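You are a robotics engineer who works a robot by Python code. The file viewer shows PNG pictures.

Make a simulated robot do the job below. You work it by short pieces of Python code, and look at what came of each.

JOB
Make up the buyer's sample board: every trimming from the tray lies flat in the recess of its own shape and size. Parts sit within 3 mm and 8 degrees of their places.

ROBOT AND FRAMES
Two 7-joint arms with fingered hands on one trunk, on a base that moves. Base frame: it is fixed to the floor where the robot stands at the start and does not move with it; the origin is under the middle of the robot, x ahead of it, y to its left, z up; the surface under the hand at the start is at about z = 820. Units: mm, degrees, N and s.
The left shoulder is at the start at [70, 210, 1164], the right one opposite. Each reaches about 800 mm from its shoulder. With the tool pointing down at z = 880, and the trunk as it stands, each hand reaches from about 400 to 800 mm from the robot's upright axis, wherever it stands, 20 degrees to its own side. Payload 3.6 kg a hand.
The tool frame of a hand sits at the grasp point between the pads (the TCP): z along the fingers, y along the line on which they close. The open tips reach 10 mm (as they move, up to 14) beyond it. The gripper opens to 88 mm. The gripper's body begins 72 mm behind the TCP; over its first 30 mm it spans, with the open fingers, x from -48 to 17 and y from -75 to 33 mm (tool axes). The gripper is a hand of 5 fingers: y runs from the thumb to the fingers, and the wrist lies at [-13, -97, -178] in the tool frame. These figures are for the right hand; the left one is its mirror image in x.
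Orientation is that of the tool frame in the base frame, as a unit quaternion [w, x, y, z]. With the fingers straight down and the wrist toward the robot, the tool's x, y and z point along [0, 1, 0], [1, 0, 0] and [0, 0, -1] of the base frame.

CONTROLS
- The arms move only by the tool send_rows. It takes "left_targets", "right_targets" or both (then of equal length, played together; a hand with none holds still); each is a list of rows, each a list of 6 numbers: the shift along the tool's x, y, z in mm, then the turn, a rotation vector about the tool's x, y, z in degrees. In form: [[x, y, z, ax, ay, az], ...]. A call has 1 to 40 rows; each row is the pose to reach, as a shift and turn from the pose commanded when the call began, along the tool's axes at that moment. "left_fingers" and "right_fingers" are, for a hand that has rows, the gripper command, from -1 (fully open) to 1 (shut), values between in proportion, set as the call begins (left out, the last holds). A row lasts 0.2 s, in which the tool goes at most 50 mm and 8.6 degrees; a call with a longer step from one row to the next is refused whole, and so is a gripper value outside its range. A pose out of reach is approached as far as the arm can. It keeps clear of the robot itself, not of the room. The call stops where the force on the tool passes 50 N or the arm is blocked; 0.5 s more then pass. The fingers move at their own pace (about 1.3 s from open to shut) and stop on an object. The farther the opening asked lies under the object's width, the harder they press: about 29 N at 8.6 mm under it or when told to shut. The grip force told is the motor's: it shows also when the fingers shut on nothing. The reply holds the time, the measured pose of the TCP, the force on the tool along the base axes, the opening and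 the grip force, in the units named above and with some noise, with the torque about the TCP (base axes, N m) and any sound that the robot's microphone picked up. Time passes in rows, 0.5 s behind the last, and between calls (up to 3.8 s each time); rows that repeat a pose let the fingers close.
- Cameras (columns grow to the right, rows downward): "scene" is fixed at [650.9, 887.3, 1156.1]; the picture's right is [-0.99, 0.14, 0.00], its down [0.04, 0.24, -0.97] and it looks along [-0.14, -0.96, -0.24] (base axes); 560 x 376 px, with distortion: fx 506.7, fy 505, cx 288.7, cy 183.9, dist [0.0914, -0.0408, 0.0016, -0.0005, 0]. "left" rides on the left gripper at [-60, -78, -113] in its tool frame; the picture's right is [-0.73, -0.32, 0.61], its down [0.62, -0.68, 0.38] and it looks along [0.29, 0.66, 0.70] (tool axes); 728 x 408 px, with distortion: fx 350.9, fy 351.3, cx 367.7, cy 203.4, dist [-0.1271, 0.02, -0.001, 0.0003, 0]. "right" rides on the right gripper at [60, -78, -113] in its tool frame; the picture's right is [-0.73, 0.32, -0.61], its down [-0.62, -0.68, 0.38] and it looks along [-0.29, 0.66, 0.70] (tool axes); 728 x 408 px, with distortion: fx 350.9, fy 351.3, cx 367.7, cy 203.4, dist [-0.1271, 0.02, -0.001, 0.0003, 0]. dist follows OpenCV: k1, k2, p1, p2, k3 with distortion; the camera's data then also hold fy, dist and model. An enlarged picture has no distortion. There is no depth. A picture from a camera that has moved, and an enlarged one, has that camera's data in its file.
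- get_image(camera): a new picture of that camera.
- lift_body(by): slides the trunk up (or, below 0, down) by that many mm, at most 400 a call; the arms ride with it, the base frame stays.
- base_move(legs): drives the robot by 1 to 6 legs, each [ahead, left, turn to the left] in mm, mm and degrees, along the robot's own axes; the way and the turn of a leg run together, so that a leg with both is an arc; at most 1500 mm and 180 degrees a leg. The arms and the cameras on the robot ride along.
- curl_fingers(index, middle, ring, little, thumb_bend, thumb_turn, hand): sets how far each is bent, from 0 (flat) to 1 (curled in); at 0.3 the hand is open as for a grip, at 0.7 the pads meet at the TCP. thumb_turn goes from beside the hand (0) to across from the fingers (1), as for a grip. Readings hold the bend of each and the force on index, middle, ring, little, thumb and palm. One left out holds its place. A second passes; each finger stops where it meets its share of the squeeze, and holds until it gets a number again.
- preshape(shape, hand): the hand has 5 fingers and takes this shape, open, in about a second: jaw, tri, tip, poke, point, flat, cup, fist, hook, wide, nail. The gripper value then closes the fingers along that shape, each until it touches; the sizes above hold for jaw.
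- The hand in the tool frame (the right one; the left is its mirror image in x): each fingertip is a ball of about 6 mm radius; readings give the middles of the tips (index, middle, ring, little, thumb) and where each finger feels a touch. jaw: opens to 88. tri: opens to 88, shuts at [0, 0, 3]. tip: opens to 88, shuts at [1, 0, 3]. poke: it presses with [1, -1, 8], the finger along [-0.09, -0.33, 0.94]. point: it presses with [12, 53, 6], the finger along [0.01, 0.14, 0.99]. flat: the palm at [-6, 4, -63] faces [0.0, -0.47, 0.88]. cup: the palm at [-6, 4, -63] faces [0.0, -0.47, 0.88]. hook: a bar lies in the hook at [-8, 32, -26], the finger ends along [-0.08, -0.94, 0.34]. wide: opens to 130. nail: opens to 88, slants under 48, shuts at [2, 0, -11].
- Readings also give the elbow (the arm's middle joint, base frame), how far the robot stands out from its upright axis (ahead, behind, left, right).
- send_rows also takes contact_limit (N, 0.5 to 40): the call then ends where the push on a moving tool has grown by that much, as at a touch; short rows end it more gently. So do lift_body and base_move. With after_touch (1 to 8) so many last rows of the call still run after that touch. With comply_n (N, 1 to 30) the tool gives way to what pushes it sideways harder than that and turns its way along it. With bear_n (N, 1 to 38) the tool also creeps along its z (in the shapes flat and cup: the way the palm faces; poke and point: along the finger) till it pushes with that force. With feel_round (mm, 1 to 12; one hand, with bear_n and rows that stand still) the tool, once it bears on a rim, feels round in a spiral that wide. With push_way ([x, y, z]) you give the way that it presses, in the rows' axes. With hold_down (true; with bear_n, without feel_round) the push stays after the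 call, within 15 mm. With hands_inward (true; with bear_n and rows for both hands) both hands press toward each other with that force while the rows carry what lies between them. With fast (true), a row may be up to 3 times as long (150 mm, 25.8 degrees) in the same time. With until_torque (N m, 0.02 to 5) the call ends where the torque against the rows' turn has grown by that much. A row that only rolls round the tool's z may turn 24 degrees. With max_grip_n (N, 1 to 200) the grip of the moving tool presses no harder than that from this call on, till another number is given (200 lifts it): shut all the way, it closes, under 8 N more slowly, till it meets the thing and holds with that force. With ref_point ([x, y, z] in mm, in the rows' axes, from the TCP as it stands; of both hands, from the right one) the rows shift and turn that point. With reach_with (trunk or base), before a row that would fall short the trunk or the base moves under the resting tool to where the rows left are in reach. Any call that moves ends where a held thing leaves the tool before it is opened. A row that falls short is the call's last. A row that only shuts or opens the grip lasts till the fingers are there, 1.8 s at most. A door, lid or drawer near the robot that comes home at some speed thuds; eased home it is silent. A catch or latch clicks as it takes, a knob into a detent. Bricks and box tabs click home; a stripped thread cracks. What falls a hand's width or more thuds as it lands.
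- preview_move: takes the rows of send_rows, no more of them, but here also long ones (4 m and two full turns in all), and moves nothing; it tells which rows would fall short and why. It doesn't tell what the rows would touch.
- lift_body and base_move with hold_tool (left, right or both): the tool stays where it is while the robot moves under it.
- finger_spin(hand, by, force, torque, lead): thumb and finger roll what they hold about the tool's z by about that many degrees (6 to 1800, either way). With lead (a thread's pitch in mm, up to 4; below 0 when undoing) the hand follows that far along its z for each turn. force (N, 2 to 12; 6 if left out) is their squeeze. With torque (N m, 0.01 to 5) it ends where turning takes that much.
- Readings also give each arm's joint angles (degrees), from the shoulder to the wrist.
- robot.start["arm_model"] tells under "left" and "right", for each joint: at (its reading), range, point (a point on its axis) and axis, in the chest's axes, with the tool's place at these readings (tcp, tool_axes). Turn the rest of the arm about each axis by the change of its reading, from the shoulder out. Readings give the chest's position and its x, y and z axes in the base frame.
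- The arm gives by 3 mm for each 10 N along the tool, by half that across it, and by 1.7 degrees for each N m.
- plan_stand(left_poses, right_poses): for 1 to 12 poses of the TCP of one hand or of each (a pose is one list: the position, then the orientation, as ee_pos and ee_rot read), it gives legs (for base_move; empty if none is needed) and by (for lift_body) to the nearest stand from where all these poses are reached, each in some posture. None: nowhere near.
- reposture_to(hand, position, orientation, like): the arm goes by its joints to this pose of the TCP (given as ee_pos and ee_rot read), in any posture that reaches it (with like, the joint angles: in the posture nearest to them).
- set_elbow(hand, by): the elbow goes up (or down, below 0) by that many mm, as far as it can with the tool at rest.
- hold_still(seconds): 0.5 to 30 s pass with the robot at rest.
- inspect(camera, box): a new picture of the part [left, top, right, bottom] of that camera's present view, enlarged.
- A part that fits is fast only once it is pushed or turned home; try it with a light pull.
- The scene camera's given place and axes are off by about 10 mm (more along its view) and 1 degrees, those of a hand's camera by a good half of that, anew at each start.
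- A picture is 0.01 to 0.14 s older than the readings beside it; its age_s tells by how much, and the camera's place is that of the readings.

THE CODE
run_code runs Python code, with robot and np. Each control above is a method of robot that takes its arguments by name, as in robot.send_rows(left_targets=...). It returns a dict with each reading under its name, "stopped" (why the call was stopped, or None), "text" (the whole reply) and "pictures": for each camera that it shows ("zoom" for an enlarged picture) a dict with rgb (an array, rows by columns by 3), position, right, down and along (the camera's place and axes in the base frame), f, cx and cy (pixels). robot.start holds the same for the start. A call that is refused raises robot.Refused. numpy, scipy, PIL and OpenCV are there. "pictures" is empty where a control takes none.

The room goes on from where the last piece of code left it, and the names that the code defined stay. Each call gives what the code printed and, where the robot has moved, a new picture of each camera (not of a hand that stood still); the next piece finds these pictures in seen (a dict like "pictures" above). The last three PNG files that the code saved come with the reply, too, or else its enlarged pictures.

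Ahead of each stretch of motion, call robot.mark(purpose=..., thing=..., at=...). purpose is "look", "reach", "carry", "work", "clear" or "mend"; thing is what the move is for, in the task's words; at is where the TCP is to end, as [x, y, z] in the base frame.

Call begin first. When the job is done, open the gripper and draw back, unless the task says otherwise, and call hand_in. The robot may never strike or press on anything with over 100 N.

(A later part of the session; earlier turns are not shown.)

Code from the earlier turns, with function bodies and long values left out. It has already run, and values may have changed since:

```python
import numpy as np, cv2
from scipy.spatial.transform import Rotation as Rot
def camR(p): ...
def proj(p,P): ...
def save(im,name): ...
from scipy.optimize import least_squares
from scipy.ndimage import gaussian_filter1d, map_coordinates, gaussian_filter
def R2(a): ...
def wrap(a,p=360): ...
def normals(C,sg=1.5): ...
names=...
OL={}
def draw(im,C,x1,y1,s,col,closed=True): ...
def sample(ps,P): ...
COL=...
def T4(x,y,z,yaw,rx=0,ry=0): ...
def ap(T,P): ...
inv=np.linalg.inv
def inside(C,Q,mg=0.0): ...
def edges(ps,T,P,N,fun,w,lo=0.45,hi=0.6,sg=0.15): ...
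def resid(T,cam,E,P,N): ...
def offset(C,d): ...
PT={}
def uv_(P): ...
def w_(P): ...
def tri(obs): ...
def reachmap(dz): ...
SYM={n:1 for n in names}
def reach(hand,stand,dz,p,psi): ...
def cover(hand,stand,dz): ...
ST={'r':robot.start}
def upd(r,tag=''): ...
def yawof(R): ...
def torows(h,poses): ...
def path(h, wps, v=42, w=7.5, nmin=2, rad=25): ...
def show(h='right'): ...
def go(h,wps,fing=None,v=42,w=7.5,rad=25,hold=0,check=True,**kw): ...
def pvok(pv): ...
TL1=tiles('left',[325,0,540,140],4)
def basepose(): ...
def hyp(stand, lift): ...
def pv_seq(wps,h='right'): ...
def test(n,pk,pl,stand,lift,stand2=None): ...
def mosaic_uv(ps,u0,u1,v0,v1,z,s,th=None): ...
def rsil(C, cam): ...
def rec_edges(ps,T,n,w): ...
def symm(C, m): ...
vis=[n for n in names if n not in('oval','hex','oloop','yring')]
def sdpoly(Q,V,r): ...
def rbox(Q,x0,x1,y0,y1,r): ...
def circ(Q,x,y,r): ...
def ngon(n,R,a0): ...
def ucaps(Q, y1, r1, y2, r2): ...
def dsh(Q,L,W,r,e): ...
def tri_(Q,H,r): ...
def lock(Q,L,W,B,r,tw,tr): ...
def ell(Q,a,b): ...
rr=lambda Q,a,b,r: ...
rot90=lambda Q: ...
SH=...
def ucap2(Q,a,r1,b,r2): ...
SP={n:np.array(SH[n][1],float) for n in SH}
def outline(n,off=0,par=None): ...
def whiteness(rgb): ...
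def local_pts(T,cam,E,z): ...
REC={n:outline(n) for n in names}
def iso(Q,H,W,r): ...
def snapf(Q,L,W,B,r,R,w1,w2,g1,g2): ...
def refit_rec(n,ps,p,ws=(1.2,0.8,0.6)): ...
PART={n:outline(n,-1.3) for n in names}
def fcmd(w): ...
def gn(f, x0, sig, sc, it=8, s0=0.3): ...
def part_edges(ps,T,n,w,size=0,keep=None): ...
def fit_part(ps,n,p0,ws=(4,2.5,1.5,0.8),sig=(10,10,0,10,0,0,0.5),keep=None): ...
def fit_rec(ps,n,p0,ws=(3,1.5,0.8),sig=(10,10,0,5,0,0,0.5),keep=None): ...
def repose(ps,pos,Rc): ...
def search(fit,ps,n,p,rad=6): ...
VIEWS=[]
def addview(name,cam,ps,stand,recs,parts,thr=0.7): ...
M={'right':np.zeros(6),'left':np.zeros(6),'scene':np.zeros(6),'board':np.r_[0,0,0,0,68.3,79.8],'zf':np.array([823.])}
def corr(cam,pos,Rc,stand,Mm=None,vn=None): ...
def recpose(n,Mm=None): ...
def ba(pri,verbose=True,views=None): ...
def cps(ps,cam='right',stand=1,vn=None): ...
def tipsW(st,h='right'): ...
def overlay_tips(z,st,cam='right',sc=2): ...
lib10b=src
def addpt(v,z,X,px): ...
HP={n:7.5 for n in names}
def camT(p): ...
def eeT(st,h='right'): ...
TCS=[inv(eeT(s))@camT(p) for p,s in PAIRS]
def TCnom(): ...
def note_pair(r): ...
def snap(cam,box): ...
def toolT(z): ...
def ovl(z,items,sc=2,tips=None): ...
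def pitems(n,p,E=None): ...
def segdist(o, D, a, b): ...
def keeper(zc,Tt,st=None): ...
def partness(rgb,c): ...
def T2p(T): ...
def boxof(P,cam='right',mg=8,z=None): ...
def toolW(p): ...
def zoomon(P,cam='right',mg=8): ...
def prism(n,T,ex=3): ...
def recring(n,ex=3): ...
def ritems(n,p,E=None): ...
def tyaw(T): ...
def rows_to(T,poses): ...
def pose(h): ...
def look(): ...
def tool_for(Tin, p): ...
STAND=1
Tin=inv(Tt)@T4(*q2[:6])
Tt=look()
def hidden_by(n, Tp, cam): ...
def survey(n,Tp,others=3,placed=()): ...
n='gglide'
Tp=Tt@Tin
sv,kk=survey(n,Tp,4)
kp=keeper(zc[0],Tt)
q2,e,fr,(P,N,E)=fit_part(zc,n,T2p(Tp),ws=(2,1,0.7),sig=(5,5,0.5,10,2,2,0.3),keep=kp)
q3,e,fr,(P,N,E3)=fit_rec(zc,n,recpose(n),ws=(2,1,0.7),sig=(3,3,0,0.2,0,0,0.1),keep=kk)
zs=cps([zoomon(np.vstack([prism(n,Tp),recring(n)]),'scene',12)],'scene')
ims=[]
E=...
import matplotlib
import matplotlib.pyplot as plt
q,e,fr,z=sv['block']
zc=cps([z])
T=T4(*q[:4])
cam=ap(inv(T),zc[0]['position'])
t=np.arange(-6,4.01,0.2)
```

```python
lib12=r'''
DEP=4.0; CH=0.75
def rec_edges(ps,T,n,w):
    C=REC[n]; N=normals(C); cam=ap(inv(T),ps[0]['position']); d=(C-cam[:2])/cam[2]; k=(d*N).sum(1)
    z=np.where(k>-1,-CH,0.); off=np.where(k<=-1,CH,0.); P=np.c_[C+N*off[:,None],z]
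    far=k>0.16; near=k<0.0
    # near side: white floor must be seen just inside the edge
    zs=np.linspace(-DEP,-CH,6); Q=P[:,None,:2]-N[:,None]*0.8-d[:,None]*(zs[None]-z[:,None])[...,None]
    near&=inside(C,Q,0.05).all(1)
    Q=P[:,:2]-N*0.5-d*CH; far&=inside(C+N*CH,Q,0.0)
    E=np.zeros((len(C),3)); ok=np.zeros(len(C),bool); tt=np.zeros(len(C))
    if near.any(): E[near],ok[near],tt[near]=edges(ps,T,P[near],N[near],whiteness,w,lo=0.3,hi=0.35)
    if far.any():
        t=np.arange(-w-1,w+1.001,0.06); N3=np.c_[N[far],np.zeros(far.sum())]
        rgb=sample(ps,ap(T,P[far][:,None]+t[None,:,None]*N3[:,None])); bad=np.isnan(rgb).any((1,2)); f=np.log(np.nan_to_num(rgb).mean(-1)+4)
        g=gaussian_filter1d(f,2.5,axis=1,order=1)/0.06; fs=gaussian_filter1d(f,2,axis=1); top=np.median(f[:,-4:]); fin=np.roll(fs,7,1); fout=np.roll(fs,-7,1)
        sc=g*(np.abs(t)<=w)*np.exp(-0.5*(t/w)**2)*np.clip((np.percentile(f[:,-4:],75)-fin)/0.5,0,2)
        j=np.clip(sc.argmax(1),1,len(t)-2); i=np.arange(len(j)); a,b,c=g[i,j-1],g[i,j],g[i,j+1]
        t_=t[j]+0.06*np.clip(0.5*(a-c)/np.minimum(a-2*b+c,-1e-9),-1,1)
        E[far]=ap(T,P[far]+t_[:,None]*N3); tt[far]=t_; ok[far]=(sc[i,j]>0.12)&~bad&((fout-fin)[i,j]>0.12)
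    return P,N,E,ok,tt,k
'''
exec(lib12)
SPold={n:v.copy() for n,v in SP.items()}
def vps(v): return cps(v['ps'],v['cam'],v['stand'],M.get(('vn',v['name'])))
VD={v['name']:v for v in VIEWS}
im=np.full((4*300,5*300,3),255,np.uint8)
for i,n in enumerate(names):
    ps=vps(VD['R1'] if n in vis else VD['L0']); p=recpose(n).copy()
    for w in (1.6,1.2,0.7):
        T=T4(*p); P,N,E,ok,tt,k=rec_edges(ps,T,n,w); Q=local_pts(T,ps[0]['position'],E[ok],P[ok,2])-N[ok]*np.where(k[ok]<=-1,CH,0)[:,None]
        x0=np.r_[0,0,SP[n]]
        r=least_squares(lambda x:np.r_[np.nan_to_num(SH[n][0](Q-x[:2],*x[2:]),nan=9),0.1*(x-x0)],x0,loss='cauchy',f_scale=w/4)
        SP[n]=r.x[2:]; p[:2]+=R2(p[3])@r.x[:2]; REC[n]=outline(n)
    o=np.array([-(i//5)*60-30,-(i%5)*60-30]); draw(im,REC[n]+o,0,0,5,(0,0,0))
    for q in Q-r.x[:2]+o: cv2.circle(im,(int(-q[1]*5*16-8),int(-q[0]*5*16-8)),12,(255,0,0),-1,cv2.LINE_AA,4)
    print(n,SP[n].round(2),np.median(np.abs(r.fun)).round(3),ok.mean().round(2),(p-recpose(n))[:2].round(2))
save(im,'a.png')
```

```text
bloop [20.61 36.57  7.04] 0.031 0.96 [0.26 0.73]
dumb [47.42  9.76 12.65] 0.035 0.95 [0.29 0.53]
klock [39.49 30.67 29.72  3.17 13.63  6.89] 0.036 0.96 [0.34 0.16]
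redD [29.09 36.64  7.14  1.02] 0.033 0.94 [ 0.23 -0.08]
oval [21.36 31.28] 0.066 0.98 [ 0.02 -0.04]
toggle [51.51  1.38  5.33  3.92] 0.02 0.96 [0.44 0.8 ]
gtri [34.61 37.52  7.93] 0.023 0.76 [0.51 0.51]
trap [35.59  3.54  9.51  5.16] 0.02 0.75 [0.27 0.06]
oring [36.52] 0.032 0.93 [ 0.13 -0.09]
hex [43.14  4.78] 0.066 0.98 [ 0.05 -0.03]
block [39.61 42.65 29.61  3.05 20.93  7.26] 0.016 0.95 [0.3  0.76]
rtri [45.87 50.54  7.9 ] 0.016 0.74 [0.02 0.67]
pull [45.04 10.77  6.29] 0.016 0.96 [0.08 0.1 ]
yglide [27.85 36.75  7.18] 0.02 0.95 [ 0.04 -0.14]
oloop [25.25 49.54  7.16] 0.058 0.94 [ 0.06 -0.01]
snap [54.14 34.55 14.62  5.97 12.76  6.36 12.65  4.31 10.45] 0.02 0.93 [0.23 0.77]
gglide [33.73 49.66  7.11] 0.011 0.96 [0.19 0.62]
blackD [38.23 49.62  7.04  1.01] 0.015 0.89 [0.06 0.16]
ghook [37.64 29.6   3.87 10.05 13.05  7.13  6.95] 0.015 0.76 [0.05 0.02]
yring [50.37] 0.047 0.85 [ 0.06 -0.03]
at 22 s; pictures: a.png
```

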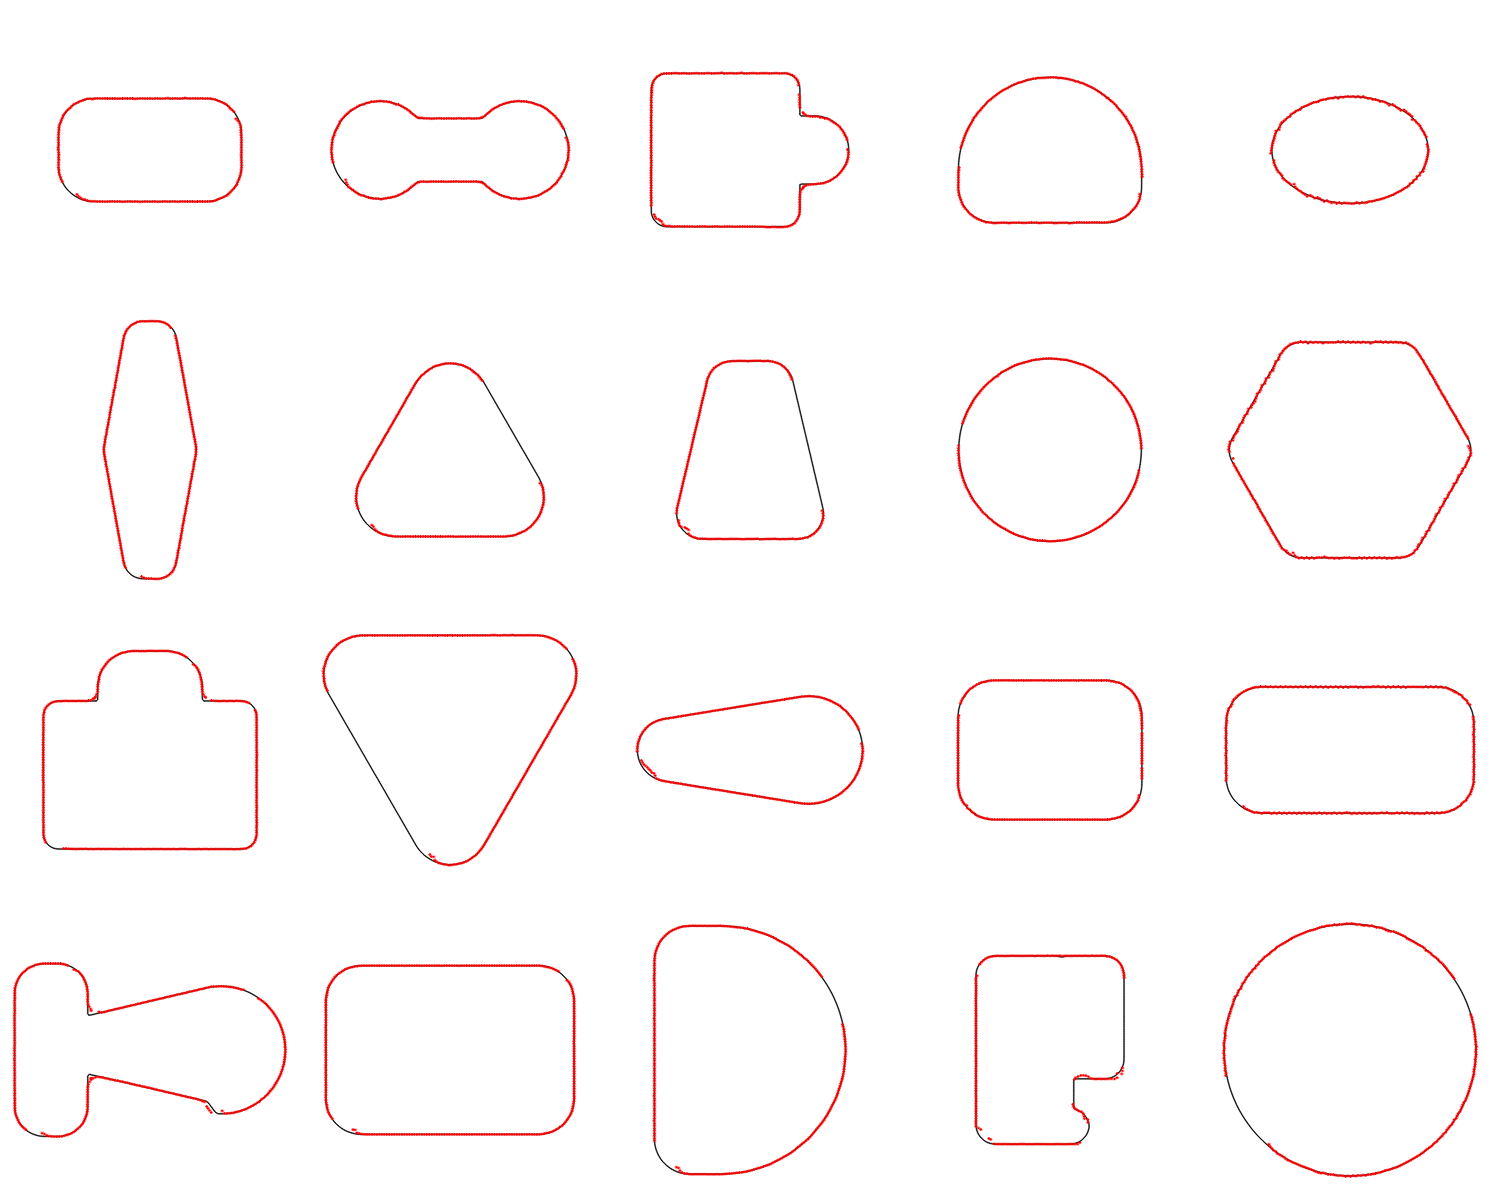

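```python
PART={n:outline(n,-1.33) for n in names}
def observe(v,recs=(),parts=(),thr=0.6,keep=None,verbose=False):
    ps=vps(v); pts={k:d for k,d in v['obs'].items() if k[0]=='pt'}; v['obs']=pts; Rc=camR(ps[0]); out=[]
    for kind,ns in (('rec',recs),('part',parts)):
        for n in ns:
            p=recpose(n) if kind=='rec' else PT[n][:4]
            if np.isnan(sample(ps,np.array([p[:3]],float))).any(): continue
            if kind=='rec': q,e,fr,_=fit_rec(ps,n,p,ws=(2,1,0.6),sig=(5,5,0,0.3,0,0,0.3),keep=keep)
            else: q,e,fr,_=fit_part(ps,n,p,ws=(2.5,1.5,0.8),keep=keep)
            if fr>thr:
                X=q[:3]+[0,0,HP[n]/2 if kind=='part' else -CH]; d=Rc@(X-ps[0]['position']); v['obs'][(kind,n)]=d/np.linalg.norm(d); v.setdefault('yaw',{})[(kind,n)]=q[3]
                out.append(f'{n} {q[6]:.2f}')
    if verbose: print(v['name'],out)
exec(lib10b.replace('[0,0,1.5]','[0,0,CH]')); lib10b=lib10b.replace('[0,0,1.5]','[0,0,CH]')
def newview(name,cam,ps): 
    v=dict(name=name,cam=cam,pos=ps[0]['position'].copy(),R=camR(ps[0]),stand=STAND,obs={},ps=ps); VIEWS.append(v); VD[name]=v; return v
newview('R3','right',[s[3] for s in sv.values()]); newview('L1','left',TL1)['stand']=0
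PRI=dict(zt=(837,6),zf=(825,6))
for it in range(2):
    vb=it==1
    observe(VD['R0'],(),names,verbose=vb); observe(VD['L0'],list(OL),names,verbose=vb); observe(VD['R1'],vis,(),verbose=vb); observe(VD['R2'],(),names,verbose=vb)
    observe(VD['S0'],names,(),thr=0.5,verbose=vb); observe(VD['R3'],list(sv),(),verbose=vb); observe(VD['L1'],names,(),verbose=vb)
    rs=ba(PRI,verbose=vb)
    for n in names:
        if ('p',n) in M: PT[n][:3]=np.r_[M[('p',n)],M['zf']]
print({n:M[('ro',n)].round(2).tolist() for n in names})
```

```text
R0 ['bloop -0.30', 'dumb 0.25', 'klock -0.02', 'redD 0.29', 'oval -0.35', 'toggle -0.40', 'gtri -0.21', 'trap 0.38', 'oring 0.30', 'hex 0.11', 'block 0.45', 'rtri -0.55', 'pull 0.42', 'yglide -0.05', 'oloop 0.06', 'snap 0.31', 'gglide -0.16', 'blackD -0.18', 'ghook 0.03', 'yring 0.04']
L0 ['klock -0.13', 'redD -0.06', 'oval -0.02', 'trap -0.06', 'oring -0.08', 'hex -0.02', 'rtri -0.06', 'pull -0.06', 'yglide -0.10', 'oloop -0.02', 'blackD -0.13', 'ghook -0.10', 'yring -0.03', 'bloop 0.02', 'redD 0.29', 'oval -0.07', 'gtri 0.02', 'oring 0.36', 'block 0.02', 'rtri 0.05', 'pull 0.52', 'yglide 0.34', 'gglide 0.10', 'blackD 0.12', 'ghook -0.05', 'yring 0.28']
R1 ['bloop -0.05', 'dumb -0.04', 'klock -0.06', 'redD -0.06', 'toggle -0.04', 'gtri -0.06', 'trap -0.06', 'oring -0.07', 'block -0.06', 'rtri -0.07', 'pull -0.04', 'yglide -0.06', 'snap -0.04', 'gglide -0.06', 'blackD -0.06', 'ghook -0.05']
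R2 ['bloop 0.09', 'oval 0.01', 'gtri 0.09', 'yglide 0.33', 'gglide 0.25', 'blackD 0.12', 'ghook 0.17', 'yring 0.32']
S0 ['bloop -0.01', 'dumb 0.00', 'klock -0.04', 'redD -0.03', 'oval -0.01', 'toggle -0.00', 'gtri -0.05', 'trap -0.00', 'oring -0.04', 'hex 0.03', 'block -0.03', 'rtri -0.02', 'pull 0.00', 'yglide -0.03', 'oloop 0.01', 'snap -0.02', 'gglide -0.07', 'blackD -0.05', 'ghook -0.05', 'yring -0.00']
R3 ['snap -0.03', 'block -0.03', 'gtri -0.02', 'toggle -0.01']
L1 ['bloop 0.02', 'dumb -0.00', 'toggle 0.01', 'gtri -0.01', 'block 0.04', 'rtri 0.02', 'pull -0.01', 'snap 0.01', 'gglide -0.03', 'blackD -0.04']
right [-1.14 -0.72 -2.5  -0.09 -0.06  0.42] +- [0.49 0.53 0.69 0.07 0.08 0.07]
left [-3.29 -0.87 -1.69 -0.86  0.03 -0.  ] +- [1.19 0.89 0.97 0.08 0.08 0.09]
scene [-11.06  -3.89  16.24   0.08   1.25   0.07] +- [1.41 0.97 1.55 0.04 0.07 0.05]
board [755.46  76.84 838.3  -17.46  67.87  79.82] +- [0.51 0.55 0.55 0.07 0.12 0.1 ]
zf [824.29] +- [0.94]
('st', 0) [-0.5   0.42 -0.08] +- [0.76 0.7  0.08]
R0 20 rms 0.4 [-0.14  0.1   0.07 -0.02 -0.06 -0.06]
L0 26 rms 0.36 [ 0.03 -0.14 -0.16  0.09 -0.01 -0.02]
R1 16 rms 0.16 [-0.17  0.02 -0.14 -0.01 -0.03  0.04]
R2 10 rms 0.34 [ 0.17 -0.21  0.02  0.04  0.05  0.02]
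S0 22 rms 0.22 [-0. -0.  0.  0.  0.  0.]
R3 4 rms 0.08 [ 0.14  0.08  0.04 -0.01  0.03  0.  ]
L1 10 rms 0.19 [-0.05  0.14  0.15 -0.11  0.01  0.02]
{'bloop': [-0.01, 0.03], 'dumb': [0.0, -0.01], 'klock': [0.01, 0.04], 'redD': [-0.03, -0.01], 'oval': [0.0, -0.01], 'toggle': [-0.0, 0.03], 'gtri': [-0.02, 0.02], 'trap': [0.01, -0.03], 'oring': [0.01, -0.01], 'hex': [-0.0, 0.01], 'block': [0.01, 0.02], 'rtri': [0.03, -0.04], 'pull': [0.01, -0.02], 'yglide': [0.02, -0.03], 'oloop': [-0.01, 0.04], 'snap': [-0.01, 0.02], 'gglide': [0.0, -0.04], 'blackD': [0.01, -0.03], 'ghook': [-0.01, -0.01], 'yring': [-0.03, 0.05]}
at 22 s; pictures: none, as the robot has not moved
```

```python
lib13=r'''
SZ={n:0. for n in names}
def fit_multi(vs,n,p0,sig,ws=(2,1.2,0.7),nuis=0.25):
    # vs: [(pictures,keep,weight)]; p = x,y,z,yaw,rx,ry,size,h ; each later view gets a small shift of its own
    p0=np.array(p0,float); sig=np.array(sig,float)
    if 'ring' in n: sig[3]=0
    p0=np.r_[p0,np.zeros(3*(len(vs)-1))]; sig=np.r_[sig,np.full(3*(len(vs)-1),nuis)]; p=p0.copy(); fr=np.where(sig>0)[0]
    def TT(q,j): 
        T=T4(*q[:6])
        if j: T[:3,3]+=q[5+3*j:8+3*j]
        return T
    for w in ws:
        D=[]; hs=HP[n]; HP[n]=p[7]
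        for j,(ps,keep,wt) in enumerate(vs):
            cam=ps[0]['position']; T=TT(p,j); cl=ap(inv(T),cam); sl=np.linalg.norm(cl[:2])/cl[2]
            P,N,E,m=part_edges(ps,T,n,w*(1.6 if sl>1.8 else 1),p[6],keep); k=(((P[:,:2]-cl[:2])/cl[2])*N).sum(1)
            D.append((cam,P,N,E,m,wt/np.sqrt(1+k*k),P[:,2]>1))
        h0=p[7]; HP[n]=hs
        def f(x):
            q=p.copy(); q[fr]=x; o=[]
            for j,(cam,P,N,E,m,s,top) in enumerate(D):
                P2=P.copy(); P2[top,2]+=q[7]-h0; o.append((resid(TT(q,j),cam,E,P2,N)-q[6])*s)
            return np.concatenate(o)
        x=p[fr].copy()
        if sum(len(d[1]) for d in D)<10: break
        for k in range(6):
            r=f(x); J=np.stack([(f(x+1e-3*np.eye(len(x))[i])-r)/1e-3 for i in range(len(x))],1)
            sc=max(0.12,w/6)*(2 if k<2 else 1); wt=1/(1+(r/sc)**2)/0.35**2; H=J.T@(J*wt[:,None])+np.diag(1/sig[fr]**2)
            x-=np.linalg.solve(H,J.T@(wt*r)+(x-p0[fr])/sig[fr]**2)
        p[fr]=x
    r=f(p[fr]); o=0; st=[]
    for d in D:
        rr_=r[o:o+len(d[1])]; o+=len(d[1]); st.append((round(float(np.median(np.abs(rr_))),2) if len(rr_) else 9,round(float((np.abs(rr_)<0.35).sum()/d[4]),2)))
    sd=np.zeros(len(p))
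    try: sd[fr]=np.sqrt(np.diag(inv(H)))
    except Exception: pass
    return p[:8],st,[d[3] for d in D],sd[:8]
'''
exec(lib13)
VS=[vps(VD[k]) for k in ('R0','L0','R2','S0')]
for n in names:
    vs=[(ps,None,1) for ps,k in zip(VS,('R0','L0','R2','S0')) if k=='S0' or ('part',n) in VD[k]['obs']]
    p,st,Es,sd=fit_multi(vs,n,np.r_[PT[n][:4],0,0,0,HP[n]],(3,3,0,5,0,0,0.5,1.5),nuis=0.4)
    print(n,(p[:4]-PT[n][:4]).round(2),'size',p[6].round(2),'h',p[7].round(2),st)
    PT[n][:4]=p[:4]; SZ[n]=p[6]; HP[n]=p[7]
```

```text
bloop [ 0.14  0.    0.   -0.29] size 0.13 h 7.21 [(0.11, 1.0), (0.07, 1.0), (0.07, 0.99), (0.07, 0.9)]
dumb [ 0.16  0.13  0.   -3.52] size 0.39 h 7.16 [(0.04, 0.72), (0.12, 0.87)]
klock [ 0.1  -0.    0.   -0.13] size 0.08 h 8.25 [(0.07, 0.87), (0.07, 0.86)]
redD [ 0.06 -0.09  0.   -0.25] size 0.37 h 7.12 [(0.05, 0.97), (0.03, 0.72), (0.08, 0.87)]
oval [ 0.63 -0.18  0.   -1.55] size 0.31 h 9.98 [(0.1, 1.0), (0.05, 1.0), (0.09, 1.0), (0.09, 0.93)]
toggle [ 0.12 -0.1   0.   -0.32] size -0.24 h 11.74 [(0.09, 1.0), (0.06, 0.54)]
gtri [ 0.06 -0.11  0.   -0.72] size 0.16 h 7.16 [(0.12, 1.0), (0.06, 1.0), (0.05, 1.0), (0.06, 0.99)]
trap [ 0.01  0.    0.   -0.07] size 0.39 h 10.92 [(0.02, 0.9), (0.08, 0.73)]
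oring [ 0.09 -0.03  0.    0.  ] size 0.4 h 7.18 [(0.06, 0.97), (0.05, 0.9), (0.1, 0.69)]
hex [ 0.12 -0.06  0.   -0.02] size 0.23 h 7.16 [(0.05, 0.86), (0.07, 0.85)]
block [0.06 0.05 0.   0.13] size 0.1 h 9.4 [(0.19, 0.76), (0.12, 0.74), (0.09, 0.83)]
rtri [ 0.13 -0.46  0.   -0.5 ] size 0.08 h 7.13 [(0.08, 0.77), (0.08, 1.0), (0.11, 0.77)]
pull [ 0.18  0.06  0.   -0.02] size 0.54 h 7.22 [(0.06, 0.98), (0.05, 0.95), (0.09, 0.34)]
yglide [ 0.07 -0.16  0.   -0.38] size 0.27 h 7.47 [(0.13, 0.9), (0.08, 1.0), (0.05, 0.98), (0.07, 0.65)]
oloop [-0.35 -0.06  0.   -0.38] size -0.13 h 8.66 [(0.09, 0.89), (0.1, 0.39)]
snap [ 0.1  -0.05  0.    0.09] size 0.42 h 7.98 [(0.02, 0.64), (0.11, 0.77)]
gglide [ 0.29 -0.13  0.   -0.37] size 0.19 h 8.12 [(0.1, 0.86), (0.04, 1.0), (0.06, 0.92), (0.07, 0.83)]
blackD [ 0.08 -0.07  0.    0.22] size 0.15 h 7.26 [(0.15, 0.9), (0.08, 0.94), (0.05, 0.89), (0.09, 0.97)]
ghook [-0.2   0.06  0.   -0.28] size 0.18 h 7.18 [(0.06, 0.92), (0.12, 0.7), (0.14, 0.73), (0.07, 1.0)]
yring [ 0.17 -0.1   0.    0.  ] size 0.3 h 7.29 [(0.08, 1.0), (0.1, 0.96), (0.06, 1.0), (0.08, 0.7)]
at 22 s; pictures: none, as the robot has not moved
```

```python
for n in names:
    HP[n]=dict(klock=8.2,snap=8.2,gglide=8.2,oval=10.1,trap=11.1,toggle=12,block=9.2).get(n,7.2); SZ[n]=0.22
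def scene_keeper(zs,Tt,st=None):
    st=ST['r'] if st is None else st; tp=np.array(st['right_fingertips']); I,Th,Mi=tp[0],tp[4],tp[1]
    caps=[(Th,Th+[0,-24,-6],7.8),(Th+[0,-24,-6],Th+[0,-21,-55],10.5),(I,I+[0,18,-9],7.5),(I+[0,18,-9],I+[0,29,-30],9),(np.array([-8,25,-27.]),np.array([-8,0,-30.]),9)]
    o=zs['position']
    def keep(P):
        D=P-o; L=np.linalg.norm(D,axis=1); D=D/L[:,None]; ok=np.ones(len(P),bool)
        for a,b,r in caps:
            t=np.linspace(0,1,12); Q=ap(Tt,a+(b-a)*t[:,None])-o
            d=np.linalg.norm(np.cross(D[:,None],Q[None]),axis=-1); al=D@Q.T
            ok&=~((d<r)&(al<L[:,None]+4)).any(1)
        return ok
    return keep
def held(n,Tin,sig=(2,2,1.0,5,3,3,0.08,0.05),withrec=False,img=True,scene=True):
    Tt=ST['T']; Tp=Tt@Tin; B=np.vstack([prism(n,Tp)]+([recring(n)] if withrec else []))
    zc=cps([zoomon(B)],stand=STAND); vs=[(zc,keeper(zc[0],Tt),1)]
    if scene: zs=cps([zoomon(B,'scene',6)],'scene'); vs.append((zs,scene_keeper(zs[0],Tt),1))
    p,st,Es,sd=fit_multi(vs,n,np.r_[T2p(Tp),SZ[n],HP[n]],sig,ws=(2.5,1.5,1,0.7))
    print('held',n,'moved',(p[:6]-T2p(Tp)).round(2),'tilt',p[4:6].round(1),st,'sd',sd[:6].round(2))
    ST['zc']=zc; ST['Es']=Es; ST['zs']=zs if scene else None
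    if img: picture(n,p,recpose(n) if withrec else None)
    return inv(Tt)@T4(*p[:6]),p
def picture(n,p,rp=None,E3=None,name='a.png'):
    a=ovl(ST['zc'][0],pitems(n,p,ST['Es'][0])+(ritems(n,rp,E3) if rp is not None else []),sc=1)
    if ST['zs'] is not None:
        b=ovl(ST['zs'][0],pitems(n,p,ST['Es'][1])+(ritems(n,rp) if rp is not None else []),sc=1)
        H=max(a.shape[0],b.shape[0]); a=np.hstack([np.pad(x,((0,H-x.shape[0]),(0,0),(0,0))) for x in (a,b)])
    save(a,name)
def rec_here(n,p,others=2):
    # the recess as this hand picture sees it
    sv,kk=survey(n,T4(*p[:6]),others,PLACED)
    q3,e,fr,(P,N,E3)=fit_rec(ST['zc'],n,recpose(n),ws=(1.5,1,0.6),sig=(0.7,0.7,0,0.1,0,0,0.03),keep=kk); print('  own rec',(q3[:4]-recpose(n))[[0,1,3]].round(2),round(e,3),round(fr,2))
    return q3,E3,sv
PLACED=[]
n='gglide'; Tt=look()
Tin,p=held(n,Tin,withrec=True,img=False); rq,E3,sv=rec_here(n,p); picture(n,p,rq,E3)
print('part-rec',(p[:4]-rq[:4]).round(2),'in tool',Tin[:3,3].round(2))
```

```text
held gglide moved [ 0.88 -1.5  -1.54  0.19  0.22 -0.6 ] tilt [0.4 1. ] [(0.03, 0.4), (0.03, 0.77)] sd [0.14 0.16 0.25 0.22 0.12 0.22]
  rec snap [ 0.03  0.26 -0.01] size -0.04 0.03 0.91
  rec block [-0.    0.27 -0.02] size -0.04 0.02 0.8
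  own rec [ 0.07  0.25 -0.  ] 0.017 0.36
part-rec [ 1.74 -1.9   8.01  0.03] in tool [ 1.   -0.13 -4.86]
at 22 s; pictures: a.png
```

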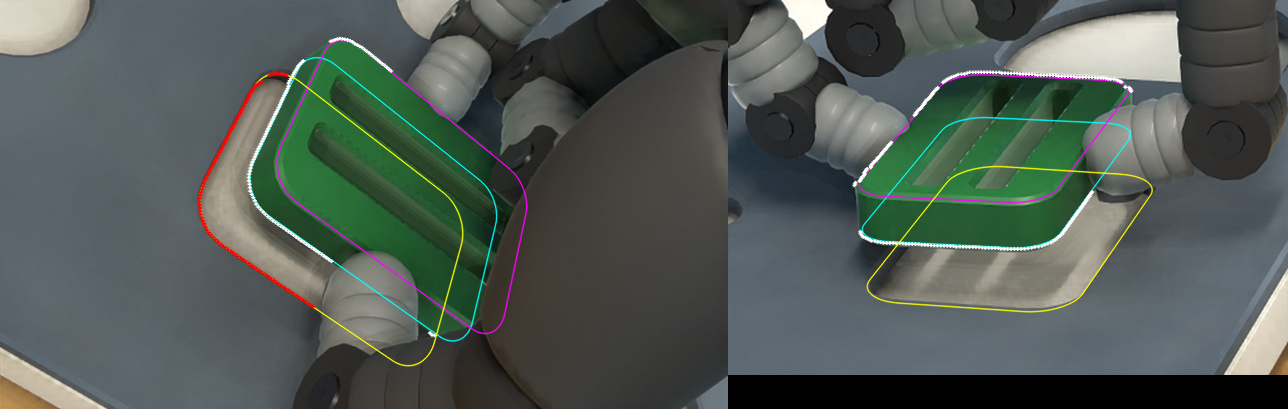

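```python
def aim(n,Tin,rq,dz,v=8):
    pos,yaw=tool_for(Tin,np.r_[rq[:2],rq[2]+dz,rq[3]]); r=go('right',[(pos,yaw)],v=v,check=False); Tt=look()
    print('  tool err',(Tt[:3,3]-pos).round(2),'yaw',round(wrap(tyaw(Tt)-yaw),2),'axis',Tt[:2,2].round(4)); return Tt
Tt=aim(n,Tin,rq,2.5)
Tin,p=held(n,Tin,withrec=True,img=False); picture(n,p,rq)
print('part-rec',(p[:4]-rq[:4]).round(2),'in tool',Tin[:3,3].round(2))
```

```text
t=22.5 right pos [681.8 181.8 837.2] yaw -18.71 z-axis [0.006  0.0019] F [0.4, -0.3, 0.0] w 26.4 gf 4.7 q [87.4, 65.2, -118.9, 125.3, 31.9, -76.6, 113.3] stop None
  tool err [ 0.43 -0.92  2.54] yaw -0.08 axis [0.0056 0.0024]
held gglide moved [ 0.53  0.01 -0.62 -1.4   0.36  0.  ] tilt [0.8 0.4] [(0.04, 0.39), (0.02, 0.77)] sd [0.15 0.17 0.26 0.21 0.12 0.22]
part-rec [ 0.93 -0.92  4.42 -1.47] in tool [ 1.18  0.36 -4.24]
at 22 s; pictures: scene, right, a.png
```

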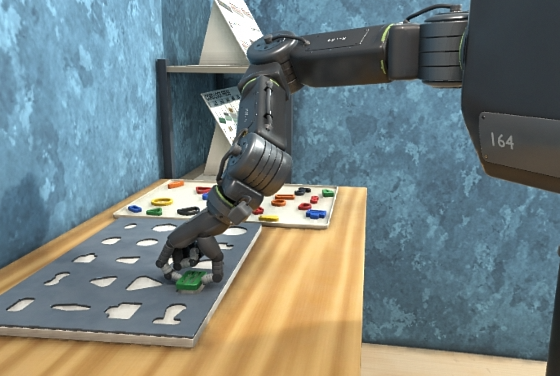

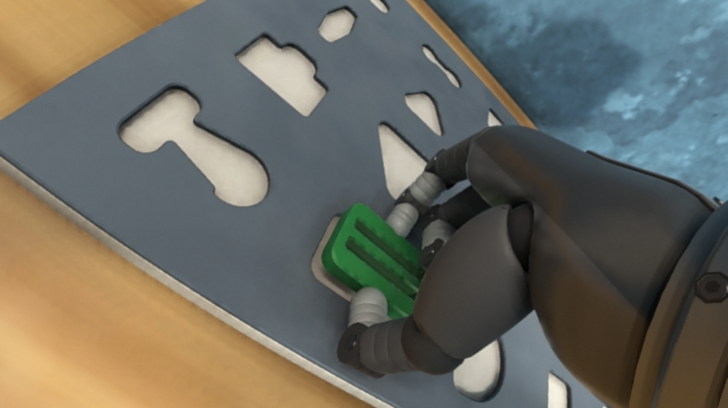

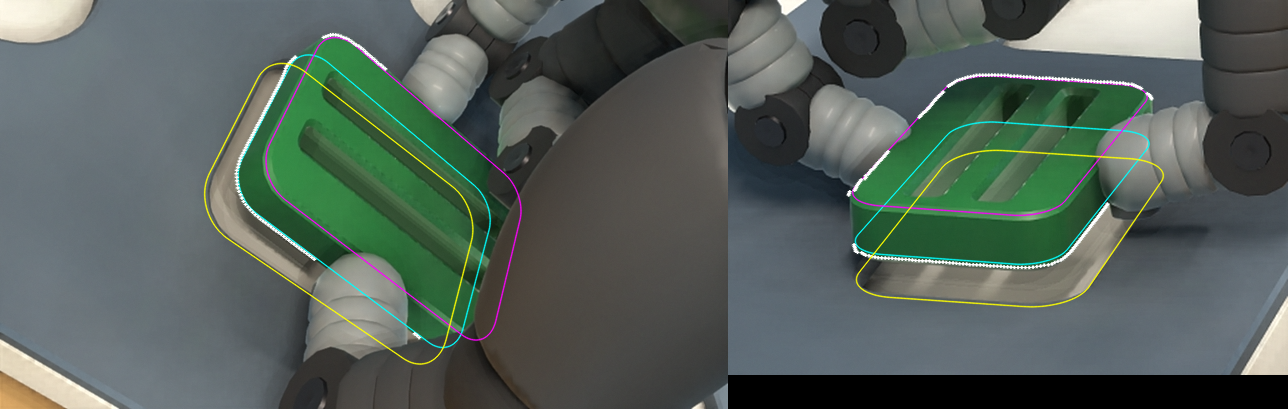

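```python
Told=Tt.copy(); Tt=look(); print((Tt[:3,3]-Told[:3,3]).round(2),Tt[:2,2],ST['raw']['age_s'])
r=robot.get_image(camera='right'); print(r['text'][:600])
Tin,p=held(n,Tin,withrec=True,img=False); rq,E3,sv=rec_here(n,p); picture(n,p,rq,E3)
print('part-rec',(p[:4]-rq[:4]).round(2),'in tool',Tin[:3,3].round(2))
print(np.array([np.r_[t[:3,3],np.degrees(Rot.from_matrix(TCnom()[:3,:3].T@t[:3,:3]).as_rotvec())] for t in TCS]).round(2))
```

```text
[-0.07 -0.   -0.12] [0.00560509 0.00239514] 0.065
taken
held gglide moved [ 0.1  -0.03  0.05 -0.    0.01  0.  ] tilt [0.8 0.4] [(0.04, 0.4), (0.02, 0.77)] sd [0.15 0.17 0.26 0.21 0.12 0.22]
  rec snap [ 0.38 -0.4  -0.14] size 0.03 0.02 0.91
  rec block [ 0.69 -0.64 -0.13] size 0.09 0.03 0.8
  own rec [ 0.13 -0.59 -0.01] 0.014 0.31
part-rec [ 0.9  -0.11  4.36 -1.47] in tool [ 1.18  0.46 -4.29]
[[  61.03  -77.83 -111.91    0.      0.17   -0.01]
 [  59.94  -77.42 -112.96   -0.04    0.02   -0.08]
 [  60.27  -78.36 -112.7    -0.     -0.2     0.  ]
 [  60.69  -77.76 -112.48    0.1    -0.01    0.11]
 [  60.7   -77.66 -112.48    0.09   -0.02    0.12]
 [  58.87  -76.69 -113.99    0.03    0.02    0.03]
 [  58.87  -76.69 -113.99    0.03    0.02    0.03]
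 [  61.52  -76.88 -113.6    -0.1     0.04   -0.08]
 [  61.52  -76.88 -113.6    -0.1     0.04   -0.08]
 [  60.58  -76.49 -114.57    0.     -0.05   -0.02]
 [  60.58  -76.49 -114.57    0.     -0.05   -0.02]]
at 22 s; pictures: a.png
```

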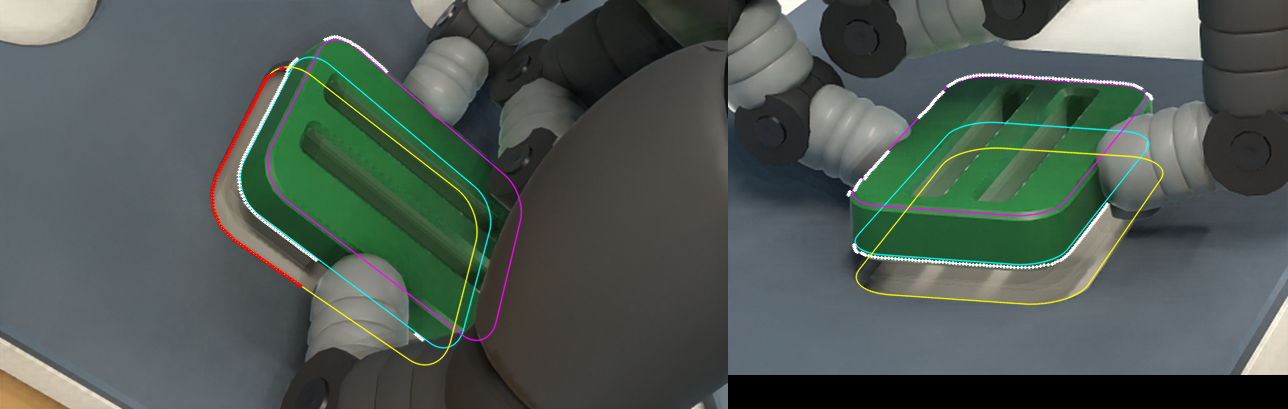

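```python
print(ST['r']['right_fingertips'],ST['r'].get('right_touch'))
def descend(dxy,dyaw,depth,lim=2.0,about=None,step=1.5):
    Tt=ST['T']; R=Tt[:3,:3]; n_=int(np.ceil(depth/step)); poses=[]
    c=Tt[:3,3] if about is None else np.array(about)
    for k in range(1,n_+1):
        u=min(1,k/2); Rz=T4(0,0,0,dyaw*u)[:3,:3]; pos=c+Rz@(Tt[:3,3]-c)+np.r_[np.array(dxy)*u,-depth*k/n_]; poses.append((pos,Rz@R))
    r=upd(robot.send_rows(right_targets=rows_to(Tt,poses),contact_limit=lim),'descend'); show(); T2=look()
    print('  moved',(T2[:3,3]-Tt[:3,3]).round(2),round(wrap(tyaw(T2)-tyaw(Tt)),2),r['right_finger forces'],r.get('right_touch')); return T2
Tt=descend(rq[:2]-p[:2],wrap(rq[3]-p[3]),9,about=p[:3])
Tin,p=held(n,Tin,withrec=True,img=False); rq,E3,sv=rec_here(n,p); picture(n,p,rq,E3)
print('part-rec',(p[:4]-rq[:4]).round(2),'in tool',Tin[:3,3].round(2))
```

```text
[[2.7, 18.7, -9.5], [-7.0, -1.1, -48.9], [-21.6, -3.8, -54.1], [-31.3, -4.5, -57.9], [2.0, -20.9, -11.2]] [[1.6, 14.5, -9.8], None, None, None, [1.9, -17.2, -10.9]]
t=23.9 right pos [682.6 181.9 834.2] yaw -17.09 z-axis [0.0044 0.0008] F [0.3, 1.0, -1.2] w 26.3 gf 5.1 q [86.9, 65.4, -119.0, 125.1, 31.0, -75.5, 112.3] stop stopped in row 5 (right hand): the force on the tool changed by as much as was asked; the commanded pose now lies on the row's line, as far along as the tool got
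  moved [-0.27  0.55 -3.05] 1.61 [5.0, 0.1, 0.0, 0.1, 4.9, 0.0] [[1.7, 14.6, -9.9], None, None, None, [2.8, -17.4, -11.0]]
held gglide moved [ 0.24 -0.24 -0.54 -0.35 -0.01 -0.19] tilt [0.6 0.3] [(0.03, 0.39), (0.03, 0.77)] sd [0.15 0.17 0.28 0.2  0.12 0.22]
  rec snap [ 0.82 -0.27 -0.06] size 0.14 0.06 0.92
  rec block [ 1.51 -0.58 -0.03] size 0.2 0.02 0.79
  own rec [ 0.45 -0.93 -0.  ] 0.009 0.15
part-rec [ 0.52  0.56  0.77 -0.21] in tool [ 1.02  0.76 -3.75]
at 24 s; pictures: scene, right, a.png
```

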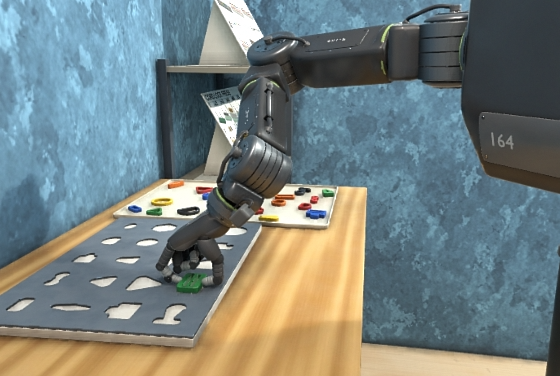

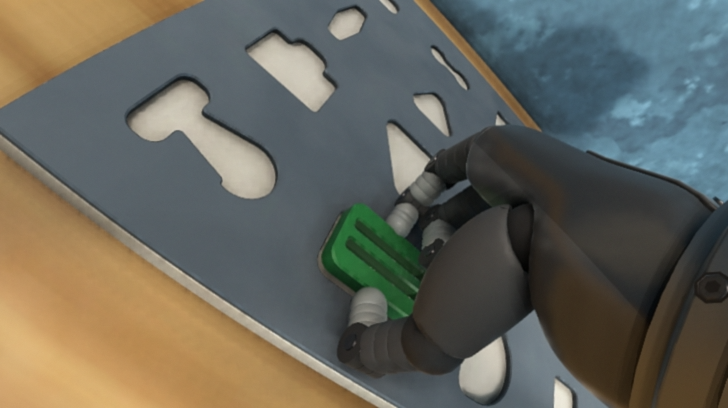

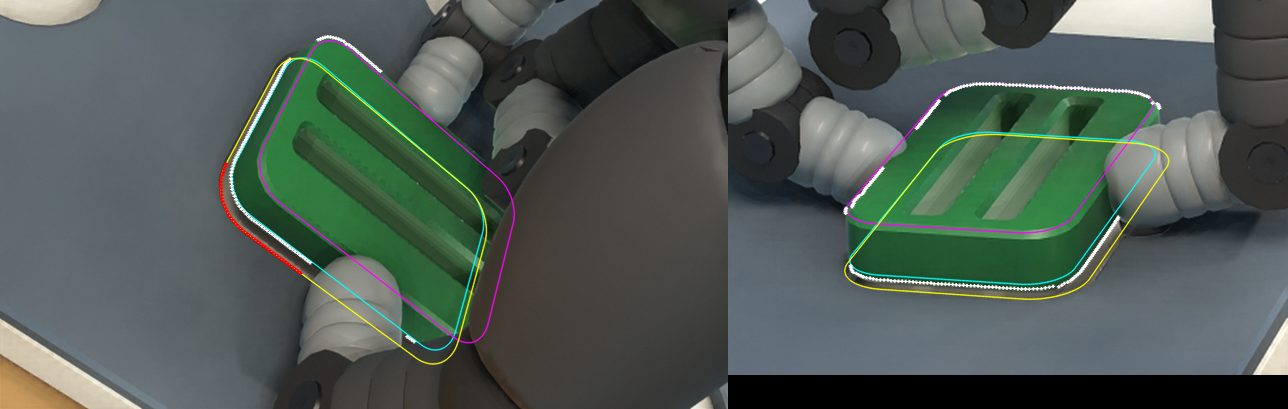

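```python
lib14=r'''
def applyD(ps):
    D=ST.get('D',np.eye(4)); return repose(ps,ap(D,ps[0]['position']),camR(ps[0])@D[:3,:3].T)
def hz(P,mg=8):
    z=zoomon(P,'right',mg); return applyD(cps([z],stand=STAND))
def look():
    p=robot.get_image(camera='right')['pictures']['right']; ST['raw']=p; ST['cam']=cps([p],stand=STAND)[0]; ST['T']=toolW(p); ST['D']=np.eye(4); ST['Tt']=ST['r']['time_s']
    return ST['T']
def locate(n=None,Tp=None,nrec=3,npart=0,own=True,skip=()):
    # corrects the camera's reported place by recesses and resting trimmings in view
    Tt=ST['T']; cam=ST['cam']; kp=keeper(cam,Tt); hb=hidden_by(n,Tp,cam['position']) if Tp is not None else (lambda P:np.zeros(len(P),bool)); kk=lambda P:kp(P)&~hb(P)
    cr=[];cp=[]
    for m in names:
        if m==n or m in skip: continue
        for kind in ('rec','part'):
            if kind=='rec' and m in PLACED: continue
            P=recring(m) if kind=='rec' else prism(m,T4(*PT[m][:4]),1); uv=proj(cam,P); vis=((uv>2)&(uv<[726,406])).all(1); fv=(vis&kk(P)).mean()
            d=np.linalg.norm(P.mean(0)-Tt[:3,3])
            if fv>0.7 and d<260: (cr if kind=='rec' else cp).append((d+150*(1-fv)+(60 if kind=='part' and COL[m]=='k' else 0),kind,m,P))
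    cp=sorted(cp,key=lambda c:c[0]); cr=sorted(cr,key=lambda c:c[0])
    use=cr[:nrec]+cp[:npart]
    if nrec and len([c for c in use if c[0]<150])<2: use+=[c for c in cp[npart:] if c[2] in PLACED][:2]
    items=[(kind,m,hz(P)) for d,kind,m,P in use]
    if own and n and Tp is not None and nrec: ST['own']=hz(np.vstack([prism(n,Tp),recring(n)])); items.append(('rec',n,ST['own']))
    if not items: print('  locate: nothing in view'); return Tt
    c0=Tt[:3,3]; x=np.zeros(6); sig=np.array([1,1,1,.1,.1,.1])
    def Dm(x): D=np.eye(4); D[:3,:3]=Rot.from_rotvec(np.radians(x[3:])).as_matrix(); D[:3,3]=c0+x[:3]-D[:3,:3]@c0; return D
    for w in (2.5,1.2,0.6):
        Di=inv(Dm(x)); S=[]
        for kind,m,ps in items:
            Tw=T4(*(recpose(m) if kind=='rec' else PT[m][:4]))
            if kind=='rec': P,N,E,ok,tt,k=rec_edges(ps,Di@Tw,m,w); ok&=kk(ap(Di@Tw,P)); P,N,E=P[ok],N[ok],E[ok]; sz=0
            else: P,N,E,_=part_edges(ps,Di@Tw,m,w,SZ[m],kk); sz=SZ[m]
            S.append((Tw,P,N,E,sz,1 if kind=='rec' else 0.6))
        f=lambda x:np.concatenate([(resid(inv(Dm(x))@Tw,cam['position'],E,P,N)-sz)*s for Tw,P,N,E,sz,s in S])
        for k in range(5):
            r=f(x); J=np.stack([(f(x+1e-3*np.eye(6)[i])-r)/1e-3 for i in range(6)],1); wt=1/(1+(r/(w/4))**2)/0.4**2; H=J.T@(J*wt[:,None])+np.diag(1/sig**2)
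            x=x-np.linalg.solve(H,J.T@(wt*r)+x/sig**2)
    r=f(x); D=Dm(x); print('  locate',[(k[0],m,len(s[1])) for (k,m,_),s in zip(items,S)],x.round(2),'res',np.median(np.abs(r)).round(3),'sd',np.sqrt(np.diag(inv(H)))[:3].round(2))
    ST['D']=D@ST['D']; ST['T']=D@ST['T']; ST['cam']=repose([cam],ap(D,cam['position']),camR(cam)@D[:3,:3].T)[0]
    if 'own' in ST and own and n and Tp is not None and nrec: ST['own']=repose(ST['own'],ST['cam']['position'],camR(ST['cam'])); ST['ownt']=ST['r']['time_s']
    return ST['T']
def held(n,Tin,sig=(2,2,1.0,5,3,3,0.08,0.05),withrec=False,img=True,scene=True,name='a.png'):
    Tt=ST['T']; Tp=Tt@Tin; B=np.vstack([prism(n,Tp)]+([recring(n)] if withrec else []))
    zc=ST['own'] if withrec and ST.get('ownt')==ST['r']['time_s'] else hz(B); vs=[(zc,keeper(zc[0],Tt),1)]
    if scene: zs=cps([zoomon(B,'scene',6)],'scene'); vs.append((zs,scene_keeper(zs[0],Tt),1))
    p,st,Es,sd=fit_multi(vs,n,np.r_[T2p(Tp),SZ[n],HP[n]],sig,ws=(2.5,1.5,1,0.7))
    Tn=inv(Tt)@T4(*p[:6])
    print('  held',n,'moved',(p[:6]-T2p(Tp)).round(2),'tilt',p[4:6].round(1),st,'sd',sd[:4].round(2),'in tool',Tn[:3,3].round(2))
    ST['zc']=zc; ST['Es']=Es; ST['zs']=zs if scene else None
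    if withrec: rp=goal(n,p); print('  part-rec',(p[:3]-rp[:3]).round(2),round(wrap(p[3]-rp[3]),2),'worst',round(misfit(n,p),2))
    if img: picture(n,p,recpose(n) if withrec else None,name=name)
    return Tn,p
CEN={n:np.zeros(2) for n in names}; CEN['gtri']=np.array([-(SP['gtri'][0]-2*SP['gtri'][2])/6,0]); CEN['rtri']=np.array([(SP['rtri'][0]-2*SP['rtri'][2])/6,0])
SYM['dumb']=2
def goal(n,p,yaw=None):
    # the recess pose, among its equal turns the one nearest to p's
    rp=recpose(n).copy(); y=p[3] if yaw is None else yaw
    if 'ring' in n: rp[3]=y; return rp
    k=np.round(wrap(y-rp[3])/(360/SYM[n])); c=rp[:2]+R2(rp[3])@CEN[n]; rp[3]+=k*360/SYM[n]; rp[:2]=c-R2(rp[3])@CEN[n]; return rp
def misfit(n,p):
    # how far the worst point of the part's foot lies from its centred place, toward the wall
    Q=ap(inv(T4(*recpose(n))),ap(T4(*p[:6]),np.c_[PART[n],np.zeros(len(PART[n]))]))[:,:2]
    return float(SH[n][0](Q,*SP[n]).max()+1.33)
'''
exec(lib14)
TCN=TCnom(); print(TCN[:3,3]); TCN=np.eye(4); TCN[:3,3]=np.mean([t[:3,3] for t in TCS[:4]],0); TCN[:3,:3]=Rot.from_matrix([t[:3,:3] for t in TCS]).mean().as_matrix()
def TCnom(): return TCN
Tt=look(); Tt=locate(n,Tt@Tin); Tin,p=held(n,Tin,withrec=True)
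if misfit(n,p)<1.3:
    robot.mark(purpose='clear',thing='green slider in its recess',at=[682,182,870])
    r=upd(robot.send_rows(right_targets=[[0]*6]*2,right_fingers=fcmd(41)),'open'); show(); print(r['text'].split('\n')[-1], r.get('sound'))
    Tt=look(); Tt=locate(n,Tt@Tin); Tin2,p=held(n,Tin@T4(0,0,-3.5,0),sig=(2,2,3,5,5,5,.08,.05),withrec=True,name='b.png')
```

```text
[  60.45455656  -77.23075536 -113.45307535]
  locate [('r', 'snap', 323), ('r', 'block', 249), ('r', 'gtri', 209), ('r', 'gglide', 84)] [ 0.06  0.3  -1.2   0.04  0.03  0.01] res 0.023 sd [0.06 0.03 0.09]
  held gglide moved [-1.06  0.78  0.2   0.15  0.   -0.03] tilt [0.6 0.3] [(0.02, 0.39), (0.02, 0.77)] sd [0.15 0.16 0.25 0.21] in tool [ 1.45 -0.48 -3.96]
  part-rec [0.55 0.51 0.71] -0.06 worst 0.74
t=25.6 right pos [682.5 181.9 834.3] yaw -17.09 z-axis [0.0044 0.0008] F [0.2, -0.2, -0.3] w 42.9 gf 0.0 q [86.9, 65.4, -119.0, 125.1, 31.0, -75.4, 112.2] stop None
chest axes: [[0.9559, 0.2937, -0.0016], [-0.2937, 0.9559, -0.0004], [0.0014, 0.0009, 1.0]] None
  locate [('r', 'snap', 323), ('r', 'block', 249), ('r', 'gtri', 193), ('r', 'gglide', 2)] [-0.13  0.26 -0.95  0.05  0.08  0.04] res 0.023 sd [0.08 0.04 0.13]
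  held gglide moved [-0.69  0.36  0.45  1.62  2.28 -0.08] tilt [2.9 0.3] [(0.08, 0.53), (0.05, 0.9)] sd [0.14 0.17 0.24 0.2 ] in tool [ 1.62 -1.28 -0.91]
  part-rec [-0.36  0.75 -1.99] 1.59 worst 1.09
at 26 s; pictures: scene, right, a.png, b.png
```

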